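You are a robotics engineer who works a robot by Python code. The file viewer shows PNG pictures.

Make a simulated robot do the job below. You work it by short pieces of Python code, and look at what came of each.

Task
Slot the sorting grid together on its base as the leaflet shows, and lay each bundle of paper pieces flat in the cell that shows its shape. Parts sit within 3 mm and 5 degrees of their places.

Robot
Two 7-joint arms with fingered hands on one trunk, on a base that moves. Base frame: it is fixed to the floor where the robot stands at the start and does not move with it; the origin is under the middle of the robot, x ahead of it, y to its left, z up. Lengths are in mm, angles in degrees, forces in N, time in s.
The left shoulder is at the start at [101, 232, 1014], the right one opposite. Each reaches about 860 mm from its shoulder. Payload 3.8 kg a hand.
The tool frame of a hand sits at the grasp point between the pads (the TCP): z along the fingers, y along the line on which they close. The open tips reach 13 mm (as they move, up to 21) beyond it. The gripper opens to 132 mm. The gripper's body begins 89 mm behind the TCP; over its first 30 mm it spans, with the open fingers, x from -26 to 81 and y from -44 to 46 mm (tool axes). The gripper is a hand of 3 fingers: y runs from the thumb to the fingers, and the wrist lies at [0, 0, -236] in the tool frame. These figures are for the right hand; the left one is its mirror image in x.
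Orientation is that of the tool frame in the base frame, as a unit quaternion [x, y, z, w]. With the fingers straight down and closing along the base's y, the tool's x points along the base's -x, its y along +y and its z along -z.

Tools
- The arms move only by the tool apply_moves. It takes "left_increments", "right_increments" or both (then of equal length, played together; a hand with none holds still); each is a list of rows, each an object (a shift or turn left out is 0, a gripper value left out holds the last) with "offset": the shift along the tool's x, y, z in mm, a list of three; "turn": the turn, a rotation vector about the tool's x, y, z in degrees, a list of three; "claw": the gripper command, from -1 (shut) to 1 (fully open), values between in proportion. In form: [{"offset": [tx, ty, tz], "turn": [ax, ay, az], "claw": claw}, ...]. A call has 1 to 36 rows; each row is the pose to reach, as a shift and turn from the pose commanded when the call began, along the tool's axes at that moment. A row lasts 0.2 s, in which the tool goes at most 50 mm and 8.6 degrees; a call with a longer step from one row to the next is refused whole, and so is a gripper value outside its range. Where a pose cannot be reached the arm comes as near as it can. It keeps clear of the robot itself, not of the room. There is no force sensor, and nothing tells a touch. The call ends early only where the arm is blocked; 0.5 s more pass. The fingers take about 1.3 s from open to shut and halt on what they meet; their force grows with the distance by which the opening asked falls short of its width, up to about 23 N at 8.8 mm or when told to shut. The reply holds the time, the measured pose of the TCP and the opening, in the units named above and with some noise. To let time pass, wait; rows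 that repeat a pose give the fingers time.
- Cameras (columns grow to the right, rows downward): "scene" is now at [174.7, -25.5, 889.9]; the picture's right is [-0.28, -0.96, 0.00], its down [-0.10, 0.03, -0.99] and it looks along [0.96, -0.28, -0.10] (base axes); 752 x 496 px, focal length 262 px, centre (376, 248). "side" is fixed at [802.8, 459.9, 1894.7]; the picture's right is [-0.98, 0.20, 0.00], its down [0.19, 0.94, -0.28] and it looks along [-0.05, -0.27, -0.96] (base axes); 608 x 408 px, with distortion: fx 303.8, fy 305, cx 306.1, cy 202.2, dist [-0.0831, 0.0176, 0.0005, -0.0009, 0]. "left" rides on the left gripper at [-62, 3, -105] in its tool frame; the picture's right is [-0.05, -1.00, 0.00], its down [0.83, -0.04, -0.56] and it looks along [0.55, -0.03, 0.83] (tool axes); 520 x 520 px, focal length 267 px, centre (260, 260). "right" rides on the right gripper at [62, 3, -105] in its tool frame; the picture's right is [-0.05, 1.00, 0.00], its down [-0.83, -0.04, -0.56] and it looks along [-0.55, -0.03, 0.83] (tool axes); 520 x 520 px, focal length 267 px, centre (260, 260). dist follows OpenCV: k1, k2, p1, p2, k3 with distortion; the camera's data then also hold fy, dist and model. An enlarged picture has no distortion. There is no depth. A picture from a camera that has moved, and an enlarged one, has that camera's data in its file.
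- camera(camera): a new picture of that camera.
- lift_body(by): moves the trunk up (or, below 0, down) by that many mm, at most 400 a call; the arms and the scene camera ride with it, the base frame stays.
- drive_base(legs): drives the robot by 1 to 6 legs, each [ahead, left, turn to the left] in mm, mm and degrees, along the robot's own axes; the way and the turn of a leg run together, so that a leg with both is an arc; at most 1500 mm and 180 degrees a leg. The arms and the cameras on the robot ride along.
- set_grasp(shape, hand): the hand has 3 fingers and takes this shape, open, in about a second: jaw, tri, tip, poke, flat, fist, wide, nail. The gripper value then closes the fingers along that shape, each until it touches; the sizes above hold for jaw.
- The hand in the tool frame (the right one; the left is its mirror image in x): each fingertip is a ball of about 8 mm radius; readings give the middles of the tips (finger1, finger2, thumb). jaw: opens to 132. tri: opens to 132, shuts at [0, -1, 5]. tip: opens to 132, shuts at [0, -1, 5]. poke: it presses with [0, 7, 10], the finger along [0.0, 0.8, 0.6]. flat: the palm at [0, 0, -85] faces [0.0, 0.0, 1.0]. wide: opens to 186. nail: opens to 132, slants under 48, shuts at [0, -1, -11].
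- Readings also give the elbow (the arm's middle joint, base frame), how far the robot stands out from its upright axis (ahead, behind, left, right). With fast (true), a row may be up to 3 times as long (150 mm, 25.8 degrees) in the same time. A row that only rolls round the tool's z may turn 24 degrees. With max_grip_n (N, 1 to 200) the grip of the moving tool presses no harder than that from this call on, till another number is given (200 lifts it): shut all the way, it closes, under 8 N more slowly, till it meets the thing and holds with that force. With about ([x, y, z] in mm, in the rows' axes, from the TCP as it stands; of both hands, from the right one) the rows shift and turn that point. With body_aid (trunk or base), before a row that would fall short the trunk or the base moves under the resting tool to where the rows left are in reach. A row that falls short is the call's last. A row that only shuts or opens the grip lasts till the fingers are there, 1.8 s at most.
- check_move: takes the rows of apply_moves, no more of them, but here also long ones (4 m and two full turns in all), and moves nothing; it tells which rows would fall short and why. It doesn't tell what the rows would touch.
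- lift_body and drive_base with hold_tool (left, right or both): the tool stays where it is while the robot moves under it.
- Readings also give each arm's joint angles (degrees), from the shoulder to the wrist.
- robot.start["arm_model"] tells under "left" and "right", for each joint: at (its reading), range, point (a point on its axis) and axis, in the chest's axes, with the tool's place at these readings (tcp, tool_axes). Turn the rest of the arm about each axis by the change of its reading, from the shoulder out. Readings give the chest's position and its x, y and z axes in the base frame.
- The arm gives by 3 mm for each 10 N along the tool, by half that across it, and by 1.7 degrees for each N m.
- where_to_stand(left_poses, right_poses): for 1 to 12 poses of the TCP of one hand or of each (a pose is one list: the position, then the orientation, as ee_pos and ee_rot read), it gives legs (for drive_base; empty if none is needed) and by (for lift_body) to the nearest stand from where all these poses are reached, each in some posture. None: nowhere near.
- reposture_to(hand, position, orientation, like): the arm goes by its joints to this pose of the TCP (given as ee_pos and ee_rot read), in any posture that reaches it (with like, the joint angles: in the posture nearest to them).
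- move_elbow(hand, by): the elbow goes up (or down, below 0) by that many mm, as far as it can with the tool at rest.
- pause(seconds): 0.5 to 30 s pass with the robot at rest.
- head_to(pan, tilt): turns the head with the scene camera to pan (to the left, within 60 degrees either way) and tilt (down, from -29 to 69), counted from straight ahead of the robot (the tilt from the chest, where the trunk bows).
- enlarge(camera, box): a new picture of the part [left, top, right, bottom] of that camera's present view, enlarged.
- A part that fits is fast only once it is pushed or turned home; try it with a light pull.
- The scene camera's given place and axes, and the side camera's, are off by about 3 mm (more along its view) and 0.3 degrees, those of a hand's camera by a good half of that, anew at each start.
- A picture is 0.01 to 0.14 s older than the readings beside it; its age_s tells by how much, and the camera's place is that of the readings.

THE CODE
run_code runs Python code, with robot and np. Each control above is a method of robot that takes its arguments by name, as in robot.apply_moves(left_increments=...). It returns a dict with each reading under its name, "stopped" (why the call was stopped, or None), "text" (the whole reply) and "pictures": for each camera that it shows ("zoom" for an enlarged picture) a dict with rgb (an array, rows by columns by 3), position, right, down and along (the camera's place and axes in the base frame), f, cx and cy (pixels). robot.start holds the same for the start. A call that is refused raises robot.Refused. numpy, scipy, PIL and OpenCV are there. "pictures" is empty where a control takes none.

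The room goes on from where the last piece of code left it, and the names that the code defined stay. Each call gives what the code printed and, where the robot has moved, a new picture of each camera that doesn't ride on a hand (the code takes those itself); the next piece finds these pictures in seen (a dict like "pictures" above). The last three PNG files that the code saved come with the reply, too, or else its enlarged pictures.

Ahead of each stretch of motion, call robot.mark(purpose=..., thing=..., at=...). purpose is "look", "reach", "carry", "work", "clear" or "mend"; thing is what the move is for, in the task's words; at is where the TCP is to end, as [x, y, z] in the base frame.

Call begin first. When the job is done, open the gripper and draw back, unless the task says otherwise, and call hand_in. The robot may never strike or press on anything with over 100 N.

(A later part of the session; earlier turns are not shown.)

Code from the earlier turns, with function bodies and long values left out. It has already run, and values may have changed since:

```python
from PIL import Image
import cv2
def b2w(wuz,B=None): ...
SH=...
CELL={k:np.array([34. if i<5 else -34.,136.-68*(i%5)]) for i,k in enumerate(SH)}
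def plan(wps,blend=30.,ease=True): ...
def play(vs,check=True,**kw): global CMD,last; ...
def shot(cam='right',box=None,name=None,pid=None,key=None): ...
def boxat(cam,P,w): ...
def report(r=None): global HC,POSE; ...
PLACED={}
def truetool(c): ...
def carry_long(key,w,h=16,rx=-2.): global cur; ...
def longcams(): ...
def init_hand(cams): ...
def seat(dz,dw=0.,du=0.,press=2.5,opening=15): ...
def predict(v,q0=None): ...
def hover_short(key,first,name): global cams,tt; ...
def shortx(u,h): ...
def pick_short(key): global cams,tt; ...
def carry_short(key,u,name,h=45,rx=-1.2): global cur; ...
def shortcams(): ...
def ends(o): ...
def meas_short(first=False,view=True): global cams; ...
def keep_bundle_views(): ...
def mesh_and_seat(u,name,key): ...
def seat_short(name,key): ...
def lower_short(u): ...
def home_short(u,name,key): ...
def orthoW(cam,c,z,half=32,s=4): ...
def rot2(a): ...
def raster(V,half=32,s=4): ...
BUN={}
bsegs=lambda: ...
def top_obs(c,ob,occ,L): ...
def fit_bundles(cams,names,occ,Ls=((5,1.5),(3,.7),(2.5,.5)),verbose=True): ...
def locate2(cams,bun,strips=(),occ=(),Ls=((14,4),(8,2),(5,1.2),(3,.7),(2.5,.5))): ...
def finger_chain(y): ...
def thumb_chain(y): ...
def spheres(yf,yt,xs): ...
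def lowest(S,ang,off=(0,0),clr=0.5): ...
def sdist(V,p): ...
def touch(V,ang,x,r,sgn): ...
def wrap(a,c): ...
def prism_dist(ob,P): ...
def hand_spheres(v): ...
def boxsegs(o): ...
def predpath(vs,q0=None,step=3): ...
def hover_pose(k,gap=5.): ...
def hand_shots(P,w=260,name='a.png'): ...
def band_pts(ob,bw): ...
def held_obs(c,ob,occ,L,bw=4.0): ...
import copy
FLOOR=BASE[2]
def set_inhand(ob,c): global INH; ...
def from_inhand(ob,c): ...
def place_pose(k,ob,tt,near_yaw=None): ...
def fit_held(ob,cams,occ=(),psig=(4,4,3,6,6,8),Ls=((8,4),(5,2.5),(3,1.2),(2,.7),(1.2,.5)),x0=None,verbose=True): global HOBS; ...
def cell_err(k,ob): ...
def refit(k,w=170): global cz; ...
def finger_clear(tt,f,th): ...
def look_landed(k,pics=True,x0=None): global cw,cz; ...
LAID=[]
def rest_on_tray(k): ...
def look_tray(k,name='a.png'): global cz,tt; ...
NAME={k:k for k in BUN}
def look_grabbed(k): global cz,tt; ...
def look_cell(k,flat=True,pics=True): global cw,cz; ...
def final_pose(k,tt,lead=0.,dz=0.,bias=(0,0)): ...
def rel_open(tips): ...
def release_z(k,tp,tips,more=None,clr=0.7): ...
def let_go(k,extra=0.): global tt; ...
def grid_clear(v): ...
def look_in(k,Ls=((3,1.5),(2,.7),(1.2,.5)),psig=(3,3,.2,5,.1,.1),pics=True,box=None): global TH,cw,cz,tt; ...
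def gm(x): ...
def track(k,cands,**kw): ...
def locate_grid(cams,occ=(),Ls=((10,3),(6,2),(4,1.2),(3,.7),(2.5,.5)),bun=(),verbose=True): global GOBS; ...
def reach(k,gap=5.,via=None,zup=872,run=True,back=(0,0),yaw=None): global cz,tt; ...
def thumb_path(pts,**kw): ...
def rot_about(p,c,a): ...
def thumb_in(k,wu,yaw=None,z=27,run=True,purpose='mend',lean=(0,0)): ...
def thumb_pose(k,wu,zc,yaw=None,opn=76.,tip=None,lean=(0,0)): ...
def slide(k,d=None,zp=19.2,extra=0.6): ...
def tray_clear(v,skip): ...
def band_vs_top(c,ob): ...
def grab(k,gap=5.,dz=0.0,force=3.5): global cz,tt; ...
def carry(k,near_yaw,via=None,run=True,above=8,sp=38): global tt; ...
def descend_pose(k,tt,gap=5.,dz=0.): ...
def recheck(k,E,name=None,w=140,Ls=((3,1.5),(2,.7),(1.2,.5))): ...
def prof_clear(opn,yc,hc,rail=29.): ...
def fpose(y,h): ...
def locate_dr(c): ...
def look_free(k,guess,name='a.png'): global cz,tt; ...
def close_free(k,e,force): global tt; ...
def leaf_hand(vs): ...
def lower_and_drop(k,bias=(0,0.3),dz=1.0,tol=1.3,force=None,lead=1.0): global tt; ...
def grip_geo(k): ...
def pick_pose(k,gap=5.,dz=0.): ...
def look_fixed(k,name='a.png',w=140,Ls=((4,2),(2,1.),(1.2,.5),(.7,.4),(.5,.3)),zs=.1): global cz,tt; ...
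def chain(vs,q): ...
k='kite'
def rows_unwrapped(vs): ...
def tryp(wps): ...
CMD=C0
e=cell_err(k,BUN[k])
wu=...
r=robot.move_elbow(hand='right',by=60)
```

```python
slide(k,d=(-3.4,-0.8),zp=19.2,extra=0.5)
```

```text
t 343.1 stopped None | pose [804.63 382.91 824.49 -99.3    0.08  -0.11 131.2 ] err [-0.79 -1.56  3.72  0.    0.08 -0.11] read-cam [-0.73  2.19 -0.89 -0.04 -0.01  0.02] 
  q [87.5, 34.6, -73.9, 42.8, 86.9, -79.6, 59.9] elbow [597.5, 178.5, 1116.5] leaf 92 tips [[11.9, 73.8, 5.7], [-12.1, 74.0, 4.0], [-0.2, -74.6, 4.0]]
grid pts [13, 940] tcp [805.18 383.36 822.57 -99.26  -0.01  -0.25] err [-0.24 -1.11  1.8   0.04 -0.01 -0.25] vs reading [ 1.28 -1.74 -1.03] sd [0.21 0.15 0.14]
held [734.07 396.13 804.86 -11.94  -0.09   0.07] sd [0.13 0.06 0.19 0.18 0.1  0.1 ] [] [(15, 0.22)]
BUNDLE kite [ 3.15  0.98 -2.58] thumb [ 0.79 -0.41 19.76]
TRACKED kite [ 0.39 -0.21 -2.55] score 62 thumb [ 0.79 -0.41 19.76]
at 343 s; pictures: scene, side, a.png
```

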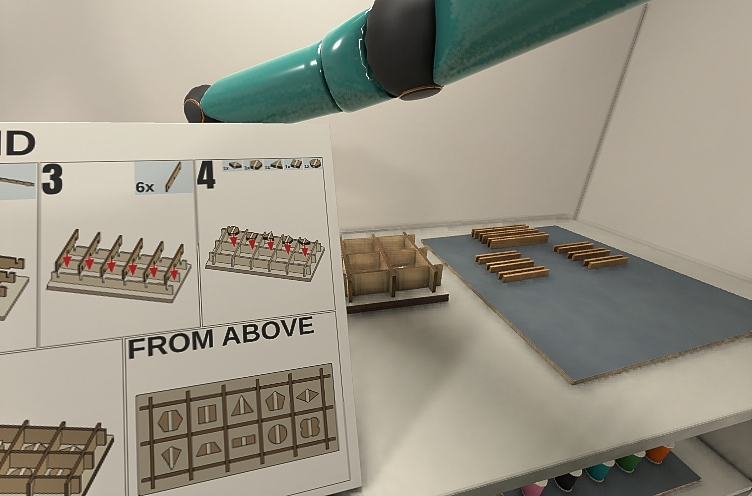

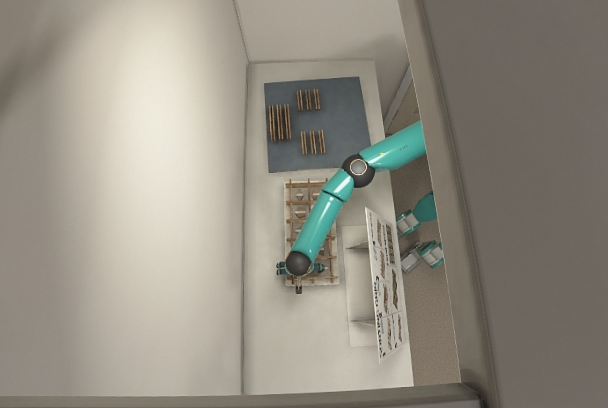

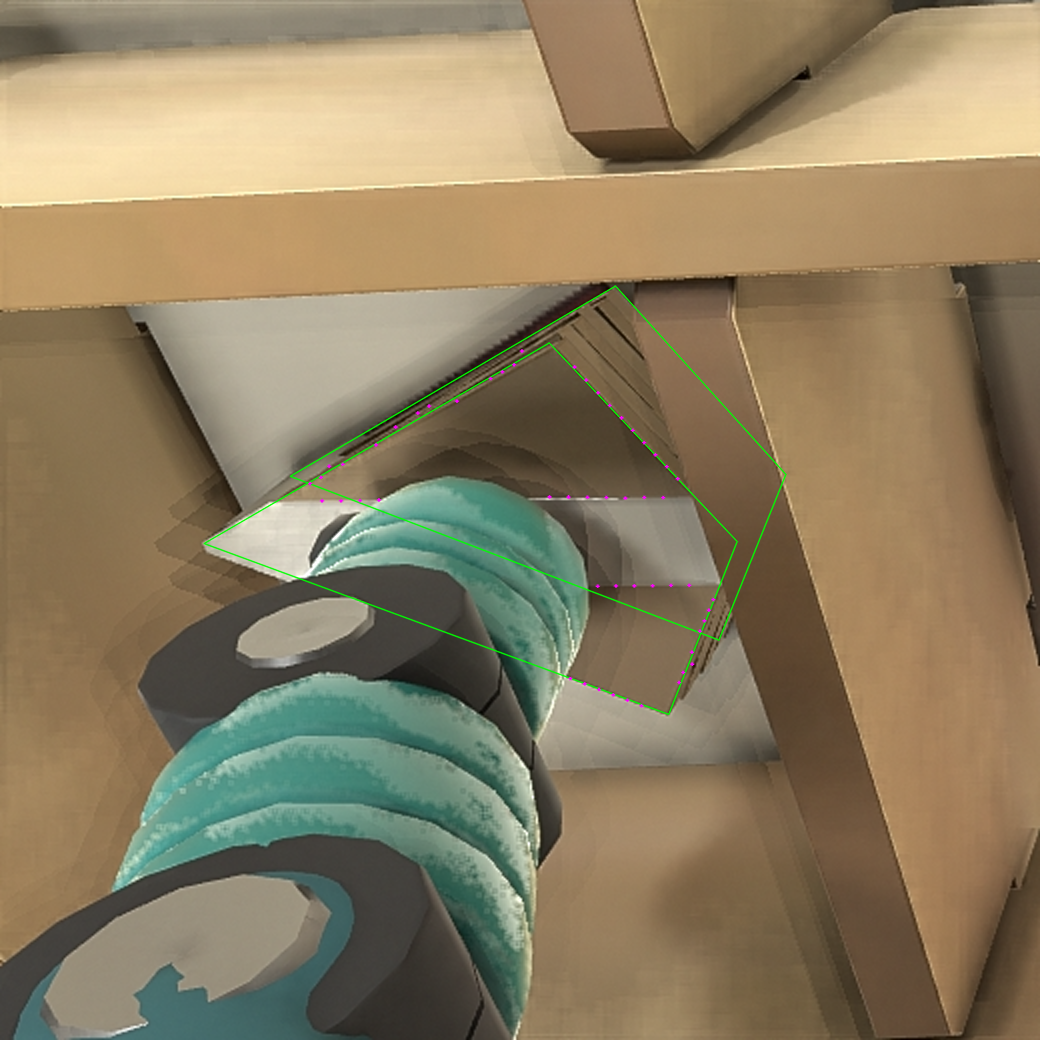

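```python
u1=CMD.copy(); u1[2]=872
u2=np.r_[b2w(np.array([5,70,0.]))[:2],950,-99.3,0,0,132]
u0=CMD.copy(); u0[2]+=5
vs=plan([(u0,5,2),(u1,20,15),(u2,40)]); print(len(vs))
D=np.array([CMD]+vs); print('grid',min(min(grid_clear(D[i]*(1-t)+D[i+1]*t+[0,0,1.5,0,0,0,0])) for i in range(len(vs)) for t in (.5,1)),leaf_hand(vs)); predpath(vs)
END=np.array([600,-120,960,-99.3,0,0,132.])
robot.mark(purpose='clear',thing='sorting grid',at=END[:3].tolist())
r=play(vs)
cw=shot('right',boxat('right',b2w(np.array([0,30,10.])),380))
tt=locate_grid([cw,HC],occ=[BUN[j] for j in LAID]); E=cw.extra
segs=[s for j in LAID for s in BUN[j].segs()]
Image.fromarray(cv2.resize(cw.rgb,None,fx=2,fy=2,interpolation=cv2.INTER_CUBIC)).save('a.png')
ims=[]
for j in ['kite','hexagon','trapezoid','square','rect','triangle']:
    im,o2=recheck(j,E,w=90); ims.append(im)
Image.fromarray(np.vstack([np.hstack(ims[:3]),np.hstack(ims[3:])])).save('b.png')
```

```text
8
grid 16.2 [207, 200, 191, 175, 152, 131, 118, 114]
0 [805. 384. 826. -99.] q [ 88.  35. -74.  43.  87. -80.  60.] e 0.0 elb [ 596.  178. 1117.] [np.float64(113.0), np.float64(93.0), np.float64(201.0)]
3 [799. 376. 883. -99.] q [ 91.  41. -73.  53.  88. -85.  64.] e 0.0 elb [ 604.  151. 1147.] [np.float64(154.0), np.float64(130.0), np.float64(196.0)]
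6 [762. 328. 945. -99.] q [ 92.  56. -70.  76.  92. -90.  74.] e 0.0 elb [ 606.   73. 1182.] [np.float64(232.0), np.float64(181.0), np.float64(166.0)]
7 [759. 324. 950. -99.] q [ 92.  57. -70.  78.  92. -90.  74.] e 0.0 elb [ 605.   67. 1184.] [np.float64(237.0), np.float64(184.0), np.float64(164.0)]
t 345.2 stopped None | pose [756.25 321.52 952.06 -99.4   -0.1   -0.09 131.2 ] err [-2.3  -2.69  2.06 -0.1  -0.1  -0.09] read-cam [ 1.25  2.58 -1.16  0.07  0.17 -0.  ] 
  q [91.9, 57.7, -70.1, 78.5, 92.1, -90.2, 74.7] elbow [605.7, 62.8, 1186.8] leaf 185 tips [[11.9, 73.8, 5.7], [-12.1, 74.0, 4.0], [-0.2, -74.6, 4.0]]
grid pts [22, 2370] tcp [757.41 322.5  950.77 -99.36  -0.07  -0.12] err [-1.14 -1.71  0.77 -0.06 -0.07 -0.12] vs reading [-0.09 -1.6  -0.13] sd [0.47 0.35 0.16]
kite [ 0.43 -0.07 -2.71] pts 89
   band against top sheet [(np.float64(1.17), np.float64(-4.05)), (np.float64(1.14), np.float64(3.92))]
hexagon [ 0.65 -0.46  0.06] pts 118
   band against top sheet [(np.float64(1.16), np.float64(-4.03)), (np.float64(1.17), np.float64(3.95))]
trapezoid [-0.54  1.58 -0.6 ] pts 78
   band against top sheet [(np.float64(1.16), np.float64(-4.19)), (np.float64(1.17), np.float64(3.79))]
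square [0.6  1.54 0.49] pts 105
   band against top sheet [(np.float64(1.61), np.float64(-4.14)), (np.float64(1.56), np.float64(3.83))]
rect [0.86 1.06 0.91] pts 61
   band against top sheet [(np.float64(1.55), np.float64(-3.9)), (np.float64(1.19), np.float64(4.02))]
triangle [ 0.14  0.81 -2.21] pts 81
   band against top sheet [(np.float64(1.6), np.float64(-4.06)), (np.float64(1.71), np.float64(3.87))]
at 345 s; pictures: scene, side, a.png, b.png
```

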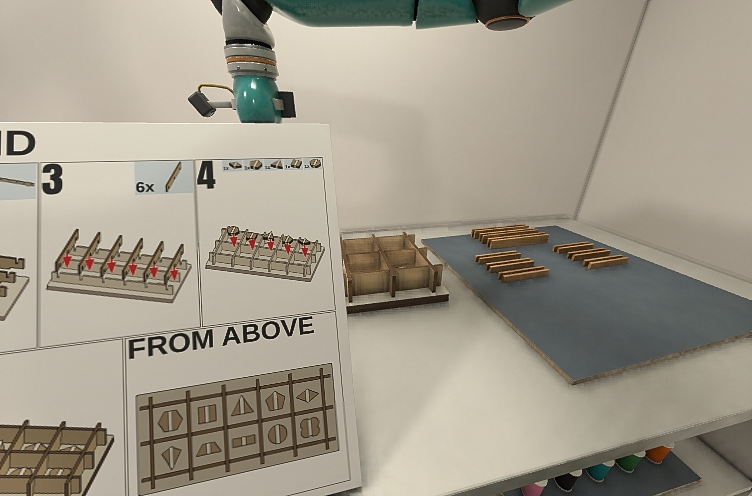

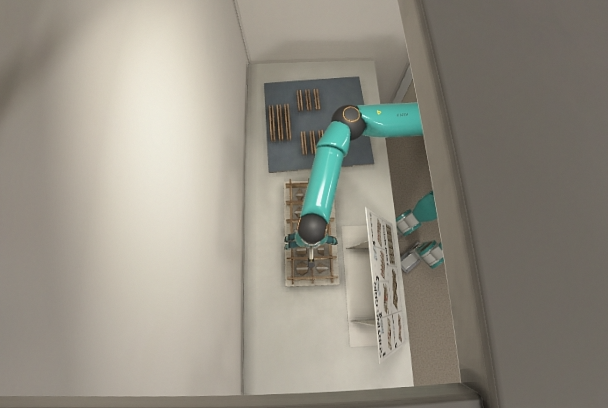

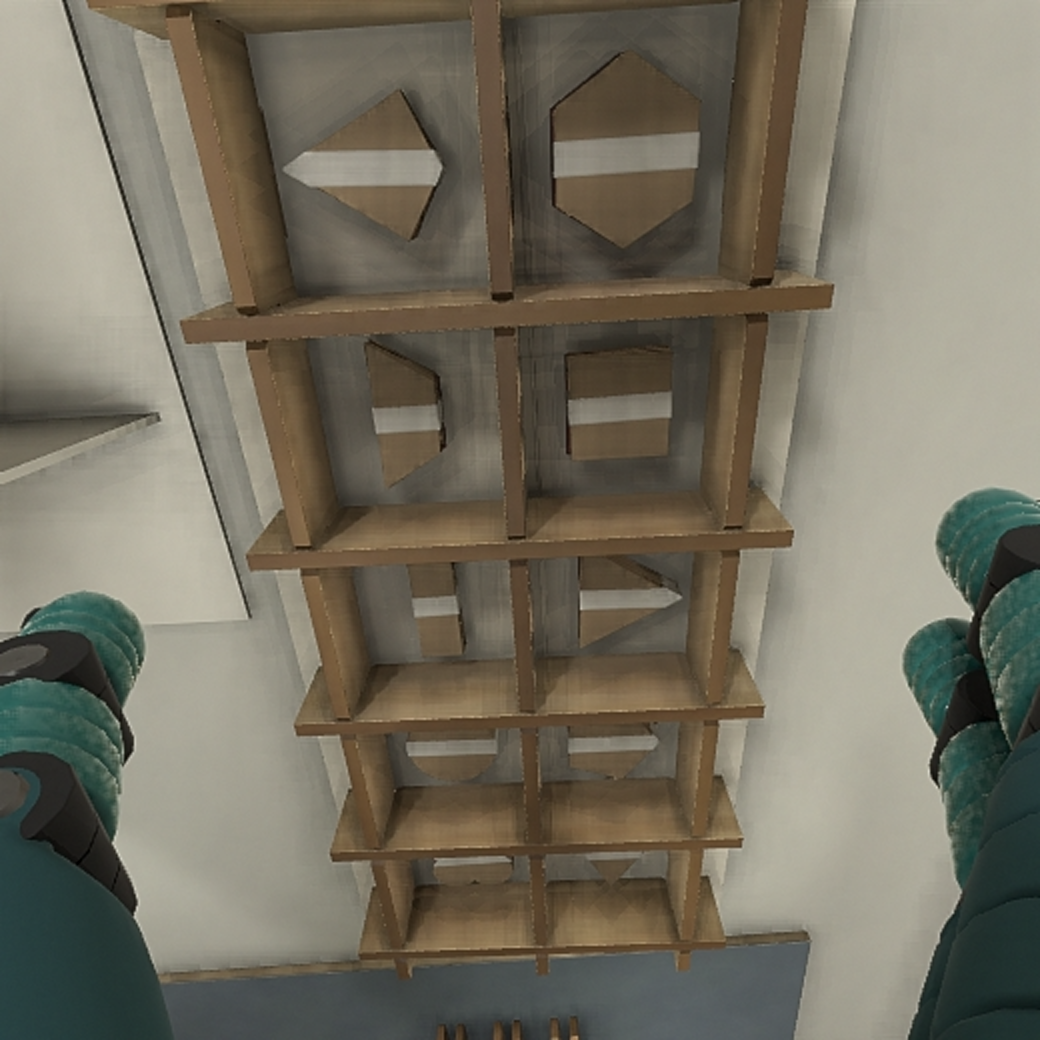

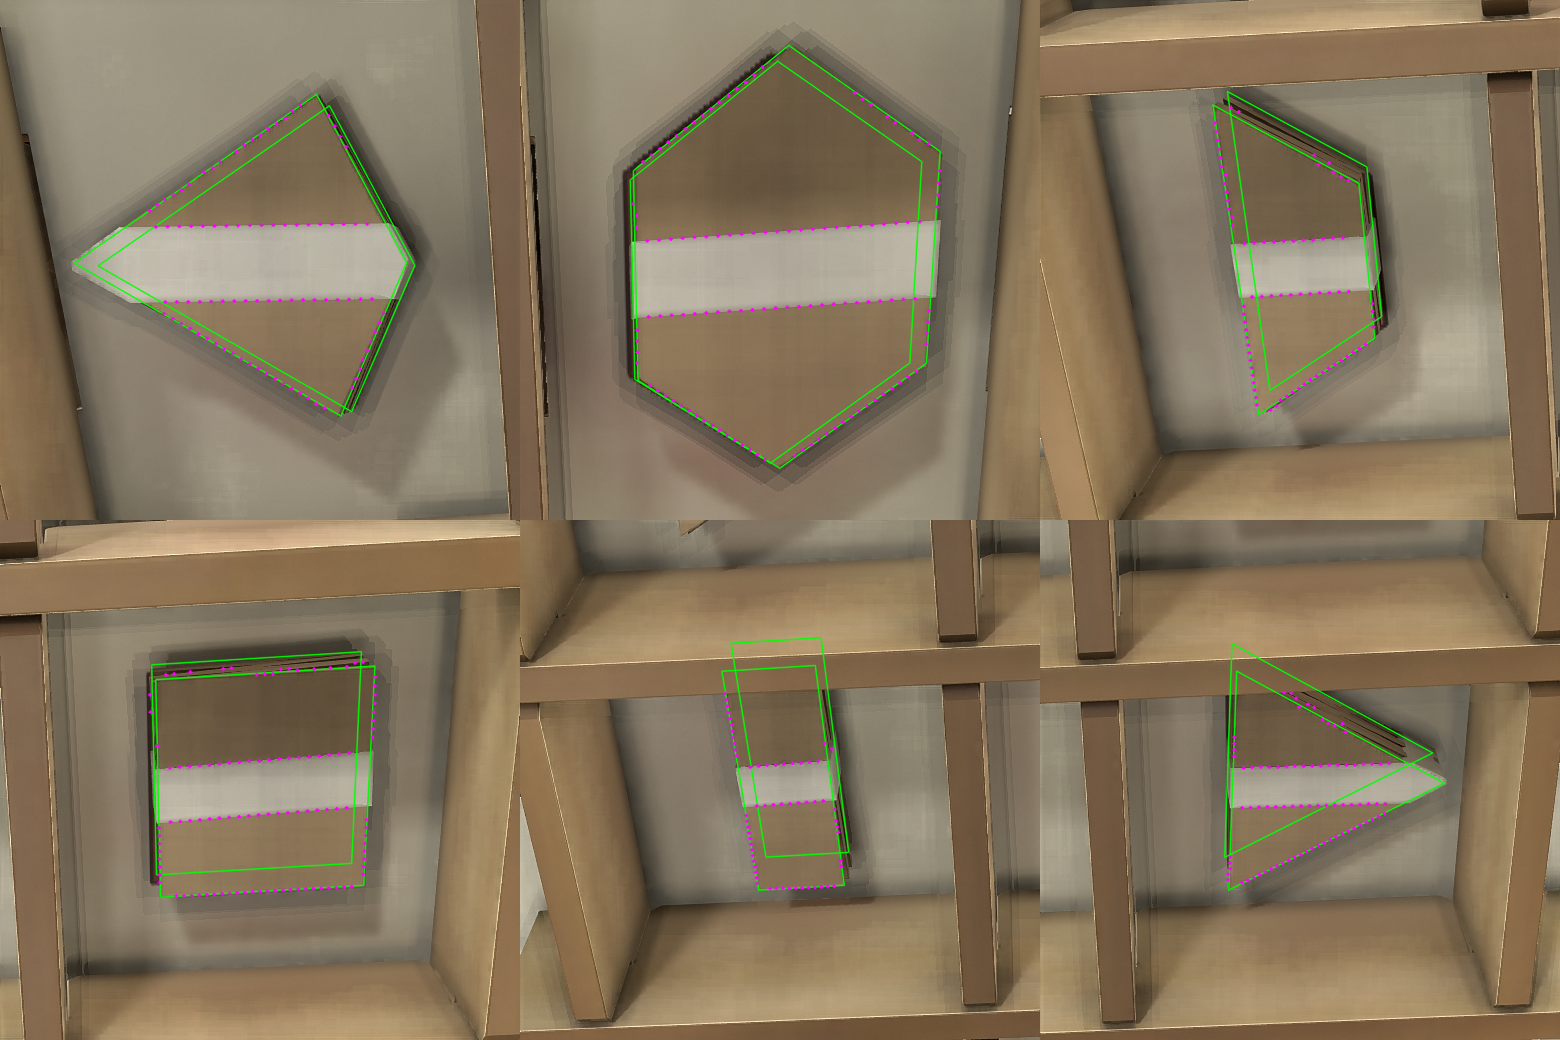

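```python
mid=np.array([715,110,955,-99.3,0,0,132.]); END=np.array([600,-120,950,-99.3,0,0,132.])
vs=plan([(mid,44,120),(END,44)]); print(len(vs),leaf_hand(vs)); predpath(vs)
robot.mark(purpose='clear',thing='sorting grid',at=END[:3].tolist())
r=play(vs)
s1=shot('side',[262,172,363,240]); s2=shot('side',[262,226,363,294])
Image.fromarray(cv2.resize(np.vstack([s1.rgb,s2.rgb]),None,fx=1.5,fy=1.5,interpolation=cv2.INTER_CUBIC)).save('a.png')
s3=shot('side',[220,60,480,400]); Image.fromarray(s3.rgb).save('b.png')
s4=shot('scene',[110,310,380,496]); Image.fromarray(s4.rgb).save('c.png')
for j in LAID: print(j,cell_err(j,BUN[j])[[0,1,3]])
```

```text
14 [113, 112, 110, 113, 129, 154, 166, 180, 201, 227, 257, 284, 300, 305]
0 [756. 313. 950. -99.] q [ 91.  59. -70.  80.  92. -90.  74.] e 0.0 elb [ 603.   56. 1186.] [np.float64(246.0), np.float64(188.0), np.float64(163.0)]
3 [735. 207. 953. -99.] q [ 85.  77. -68.  95.  95. -87.  71.] e 0.0 elb [ 569.  -42. 1202.] [np.float64(313.0), np.float64(214.0), np.float64(162.0)]
6 [698.  86. 954. -99.] q [ 77.  99. -68. 107. 100. -80.  61.] e 0.0 elb [ 495. -128. 1237.] [np.float64(356.0), np.float64(257.0), np.float64(213.0)]
9 [646. -28. 952. -99.] q [ 72. 119. -75. 114. 106. -69.  45.] e 0.0 elb [ 401. -170. 1286.] [np.float64(360.0), np.float64(332.0), np.float64(301.0)]
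12 [ 603. -114.  950.  -99.] q [ 71. 131. -85. 114. 111. -63.  28.] e 0.0 elb [ 339. -177. 1313.] [np.float64(360.0), np.float64(406.0), np.float64(381.0)]
13 [ 600. -120.  950.  -99.] q [ 71. 132. -86. 113. 111. -63.  27.] e 0.0 elb [ 335. -177. 1314.] [np.float64(360.0), np.float64(411.0), np.float64(386.0)]
t 348.4 stopped None | pose [ 600.27 -120.96  953.71  -99.41    0.     -0.04  131.2 ] err [ 0.27 -0.96  3.71 -0.11  0.   -0.04] read-cam [ 0.83  1.46 -0.11  0.08 -0.    0.04] 
  q [69.2, 132.3, -84.3, 113.3, 112.2, -62.5, 27.0] elbow [333.5, -177.5, 1316.3] leaf 360 tips [[11.9, 73.8, 5.7], [-12.1, 74.0, 4.0], [-0.2, -74.6, 4.0]]
diamond [ 0.98  0.19 -1.5 ]
pentagon [-0.88 -0.66 -0.3 ]
triangle [ 0.4   0.6  -2.17]
square [0.67 1.21 0.71]
hexagon [ 0.93 -0.01 -1.42]
quatre [2.02 0.4  1.67]
circle [ 0.08  0.82 -0.43]
rect [0.99 0.75 0.41]
trapezoid [-0.39  1.66 -0.47]
kite [ 0.39 -0.21 -2.55]
at 348 s; pictures: scene, side, a.png, b.png, c.png
```

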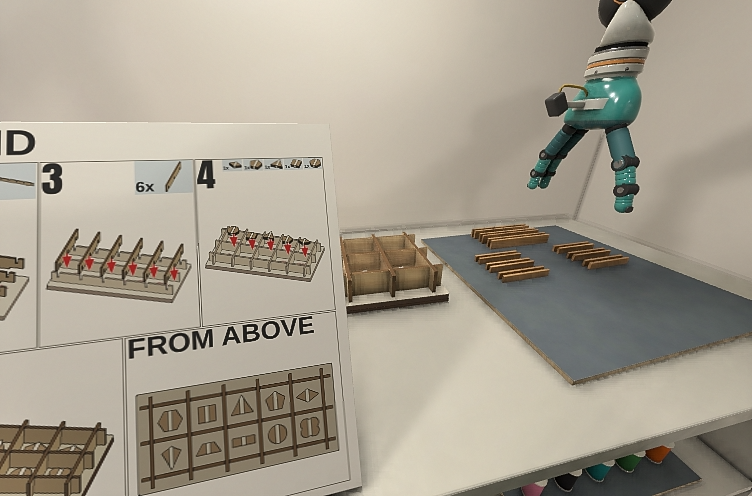

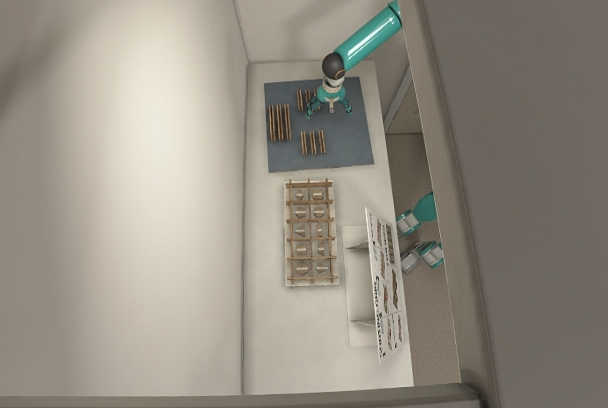

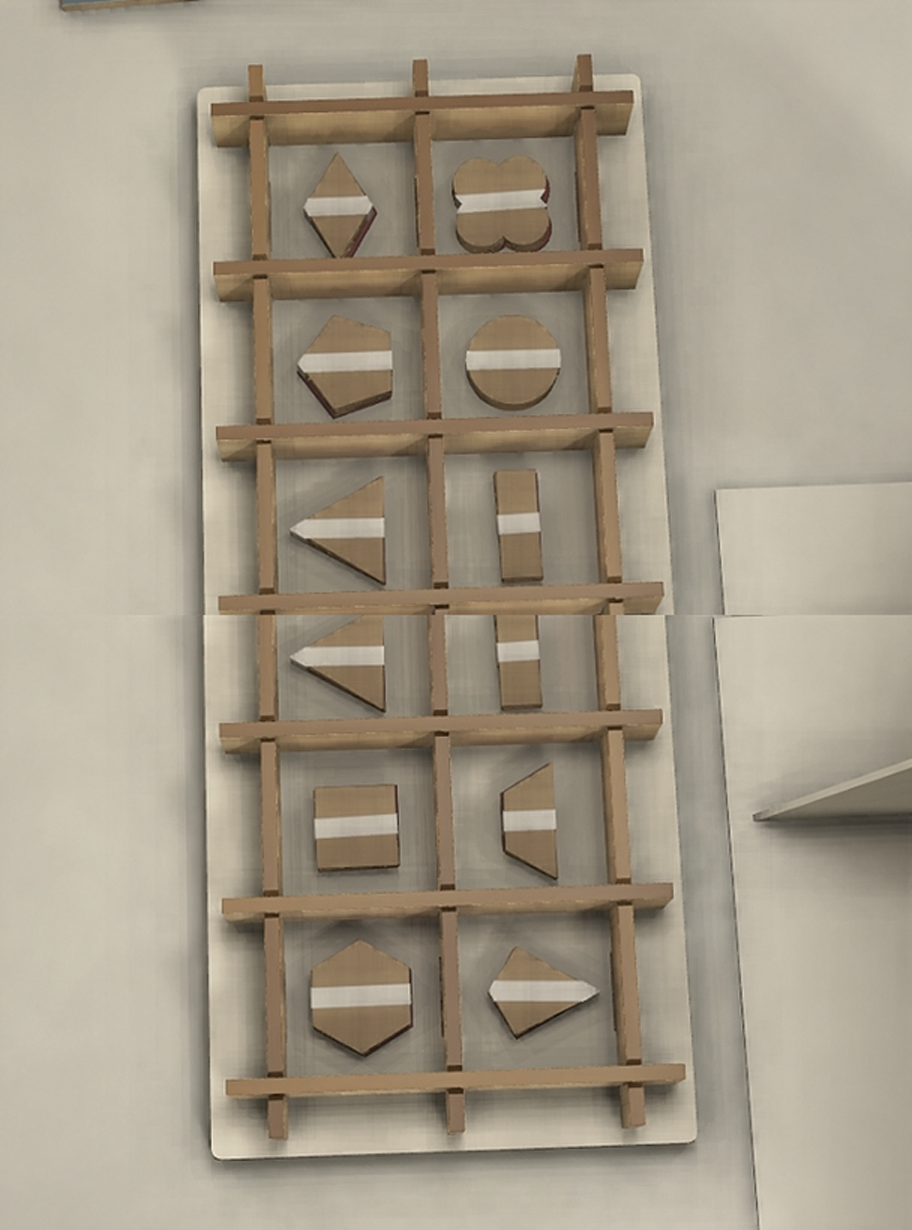

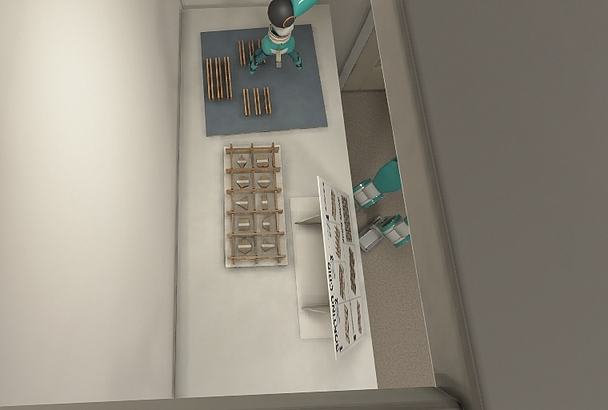

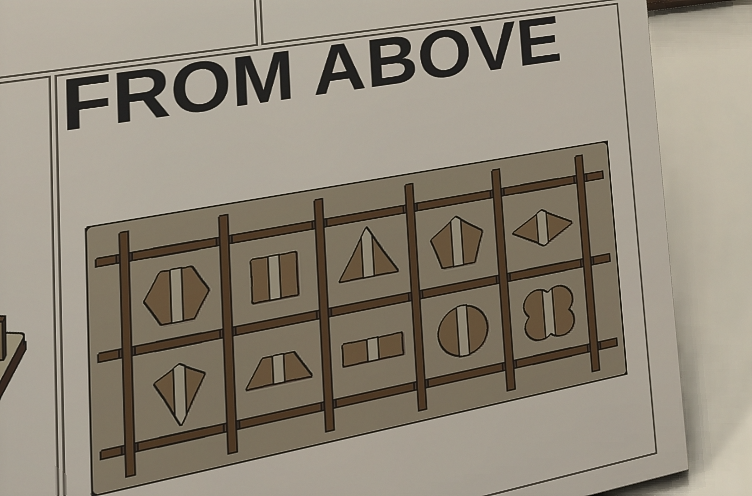

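```python
ref={'diamond':(2.1,.3),'pentagon':(-.9,-.7),'triangle':(.2,.7),'square':(.65,1.4),'hexagon':(.7,-.5),'quatre':(2,.4),'circle':(.1,.8),'rect':(.9,.9),'trapezoid':(-.5,1.6),'kite':(.4,-.1)}
res={}; ims=[]
for j in LAID:
    c=s1 if CELL[j][1]<30 else s2
    o=copy.deepcopy(BUN[j]); o.x[2]=FLOOR+6
    try:
        fit_held(o,[c],occ=list(PLACED.values()),psig=(4,4,.05,4,.05,.05),Ls=((3,1.5),(2,.8),(1.2,.5)),verbose=False); res[j]=cell_err(j,o)[[0,1,3]]
    except Exception as ex: print(j,ex)
d=np.array([res[j][:2]-ref[j] for j in res]); m=np.median(d,0); print('common camera shift',m)
for j in res: print(j,(res[j][:2]-m).round(1),round(float(res[j][2]),1),'earlier',ref[j])
```

```text
common camera shift [-0.25 -0.21]
diamond [ 2.5 -0. ] -1.5 earlier (2.1, 0.3)
pentagon [-0.5 -0.7] 0.1 earlier (-0.9, -0.7)
triangle [0.  1.1] -0.6 earlier (0.2, 0.7)
square [0.1 1.2] 0.9 earlier (0.65, 1.4)
hexagon [ 0.7 -0.3] 0.2 earlier (0.7, -0.5)
quatre [2.2 0.4] 2.1 earlier (2, 0.4)
circle [0.  0.8] -0.4 earlier (0.1, 0.8)
rect [0.8 1.4] 0.2 earlier (0.9, 0.9)
trapezoid [-0.5  1.3] -0.2 earlier (-0.5, 1.6)
kite [ 0.4 -0.2] -2.0 earlier (0.4, -0.1)
at 348 s; pictures: none, as the robot has not moved
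```

```python
P0=b2w(np.r_[0,-136,12.])
bx=boxat('side',P0,66)
cs=[shot('side',bx) for _ in range(8)]
c=cs[0]; c.rgb=np.mean([x.rgb.astype(float) for x in cs],0).round().astype(np.uint8)
def ortho(c,z,w0=-80,w1=80,u0=-180,u1=-92,s=8):
    W,U=np.meshgrid(np.arange(w0,w1,1/s),np.arange(u0,u1,1/s))
    uv=c.proj(b2w(np.column_stack([W.ravel(),U.ravel(),np.full(W.size,z)]))).reshape(*W.shape,2).astype(np.float32)
    return cv2.remap(c.rgb,uv[...,0],uv[...,1],cv2.INTER_CUBIC),W[0],U[:,0]
im,W,U=ortho(c,40.); im2,_,_=ortho(c,12.3)
def edges(im,ua,ub,ch,wa,wb):
    p=im[(U>ua)&(U<ub)].astype(float).mean(0); p=ch(p); g=np.gradient(cv2.GaussianBlur(p[None],(0,0),2)[0]); i=np.where((W>wa)&(W<wb))[0]
    return W[i[np.argmax(g[i])]],W[i[np.argmin(g[i])]]
red=lambda p:(p[:,0]-p[:,1])/p[:,0]
for w in (-68,0,68): a=edges(im,-150,-120,red,w-7,w+7); print('wall',w,a,round(np.mean(a),2))
blue=lambda p:p[:,2]
for j,wc,hw in (('diamond',34,22),('quatre',-34,26)):
    a=edges(im2,-136.5,-135,blue,wc-hw,wc+hw); print(j,'band ends',a,'middle - cell',round(np.mean(a)-wc,2))
o=im2.copy()
for j in ('diamond','quatre'):
    Q=(SH[j]+CELL[j]-[W[0],U[0]])*8; cv2.polylines(o,[np.round(Q*16).astype(np.int32)],True,(0,255,0),1,cv2.LINE_AA,4)
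Image.fromarray(np.vstack([im,o])).save('a.png')
```

```text
wall -68 (np.float64(-71.0), np.float64(-61.625)) -66.31
wall 0 (np.float64(-3.0), np.float64(4.125)) 0.56
wall 68 (np.float64(63.375), np.float64(71.125)) 67.25
diamond band ends (np.float64(21.75), np.float64(50.125)) middle - cell 1.94
quatre band ends (np.float64(-49.125), np.float64(-15.125)) middle - cell 1.88
at 348 s; pictures: a.png
```

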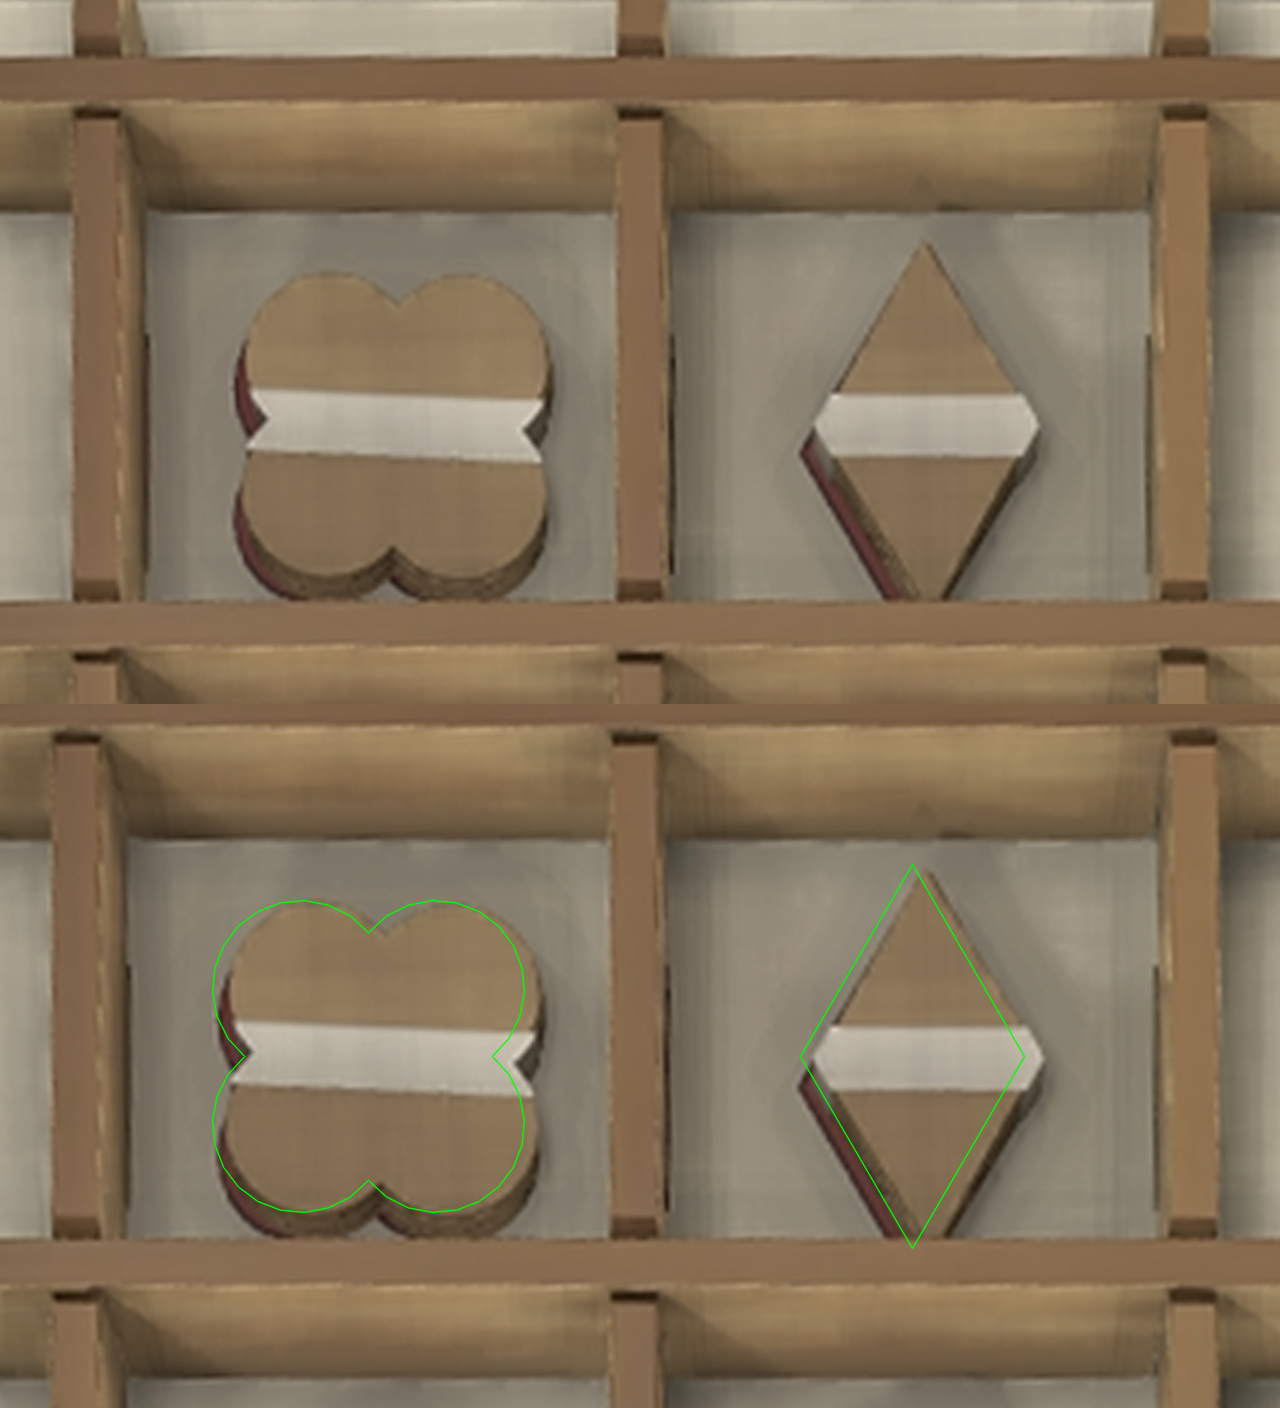

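Request:
hand_in()

```text
Handed in.
```

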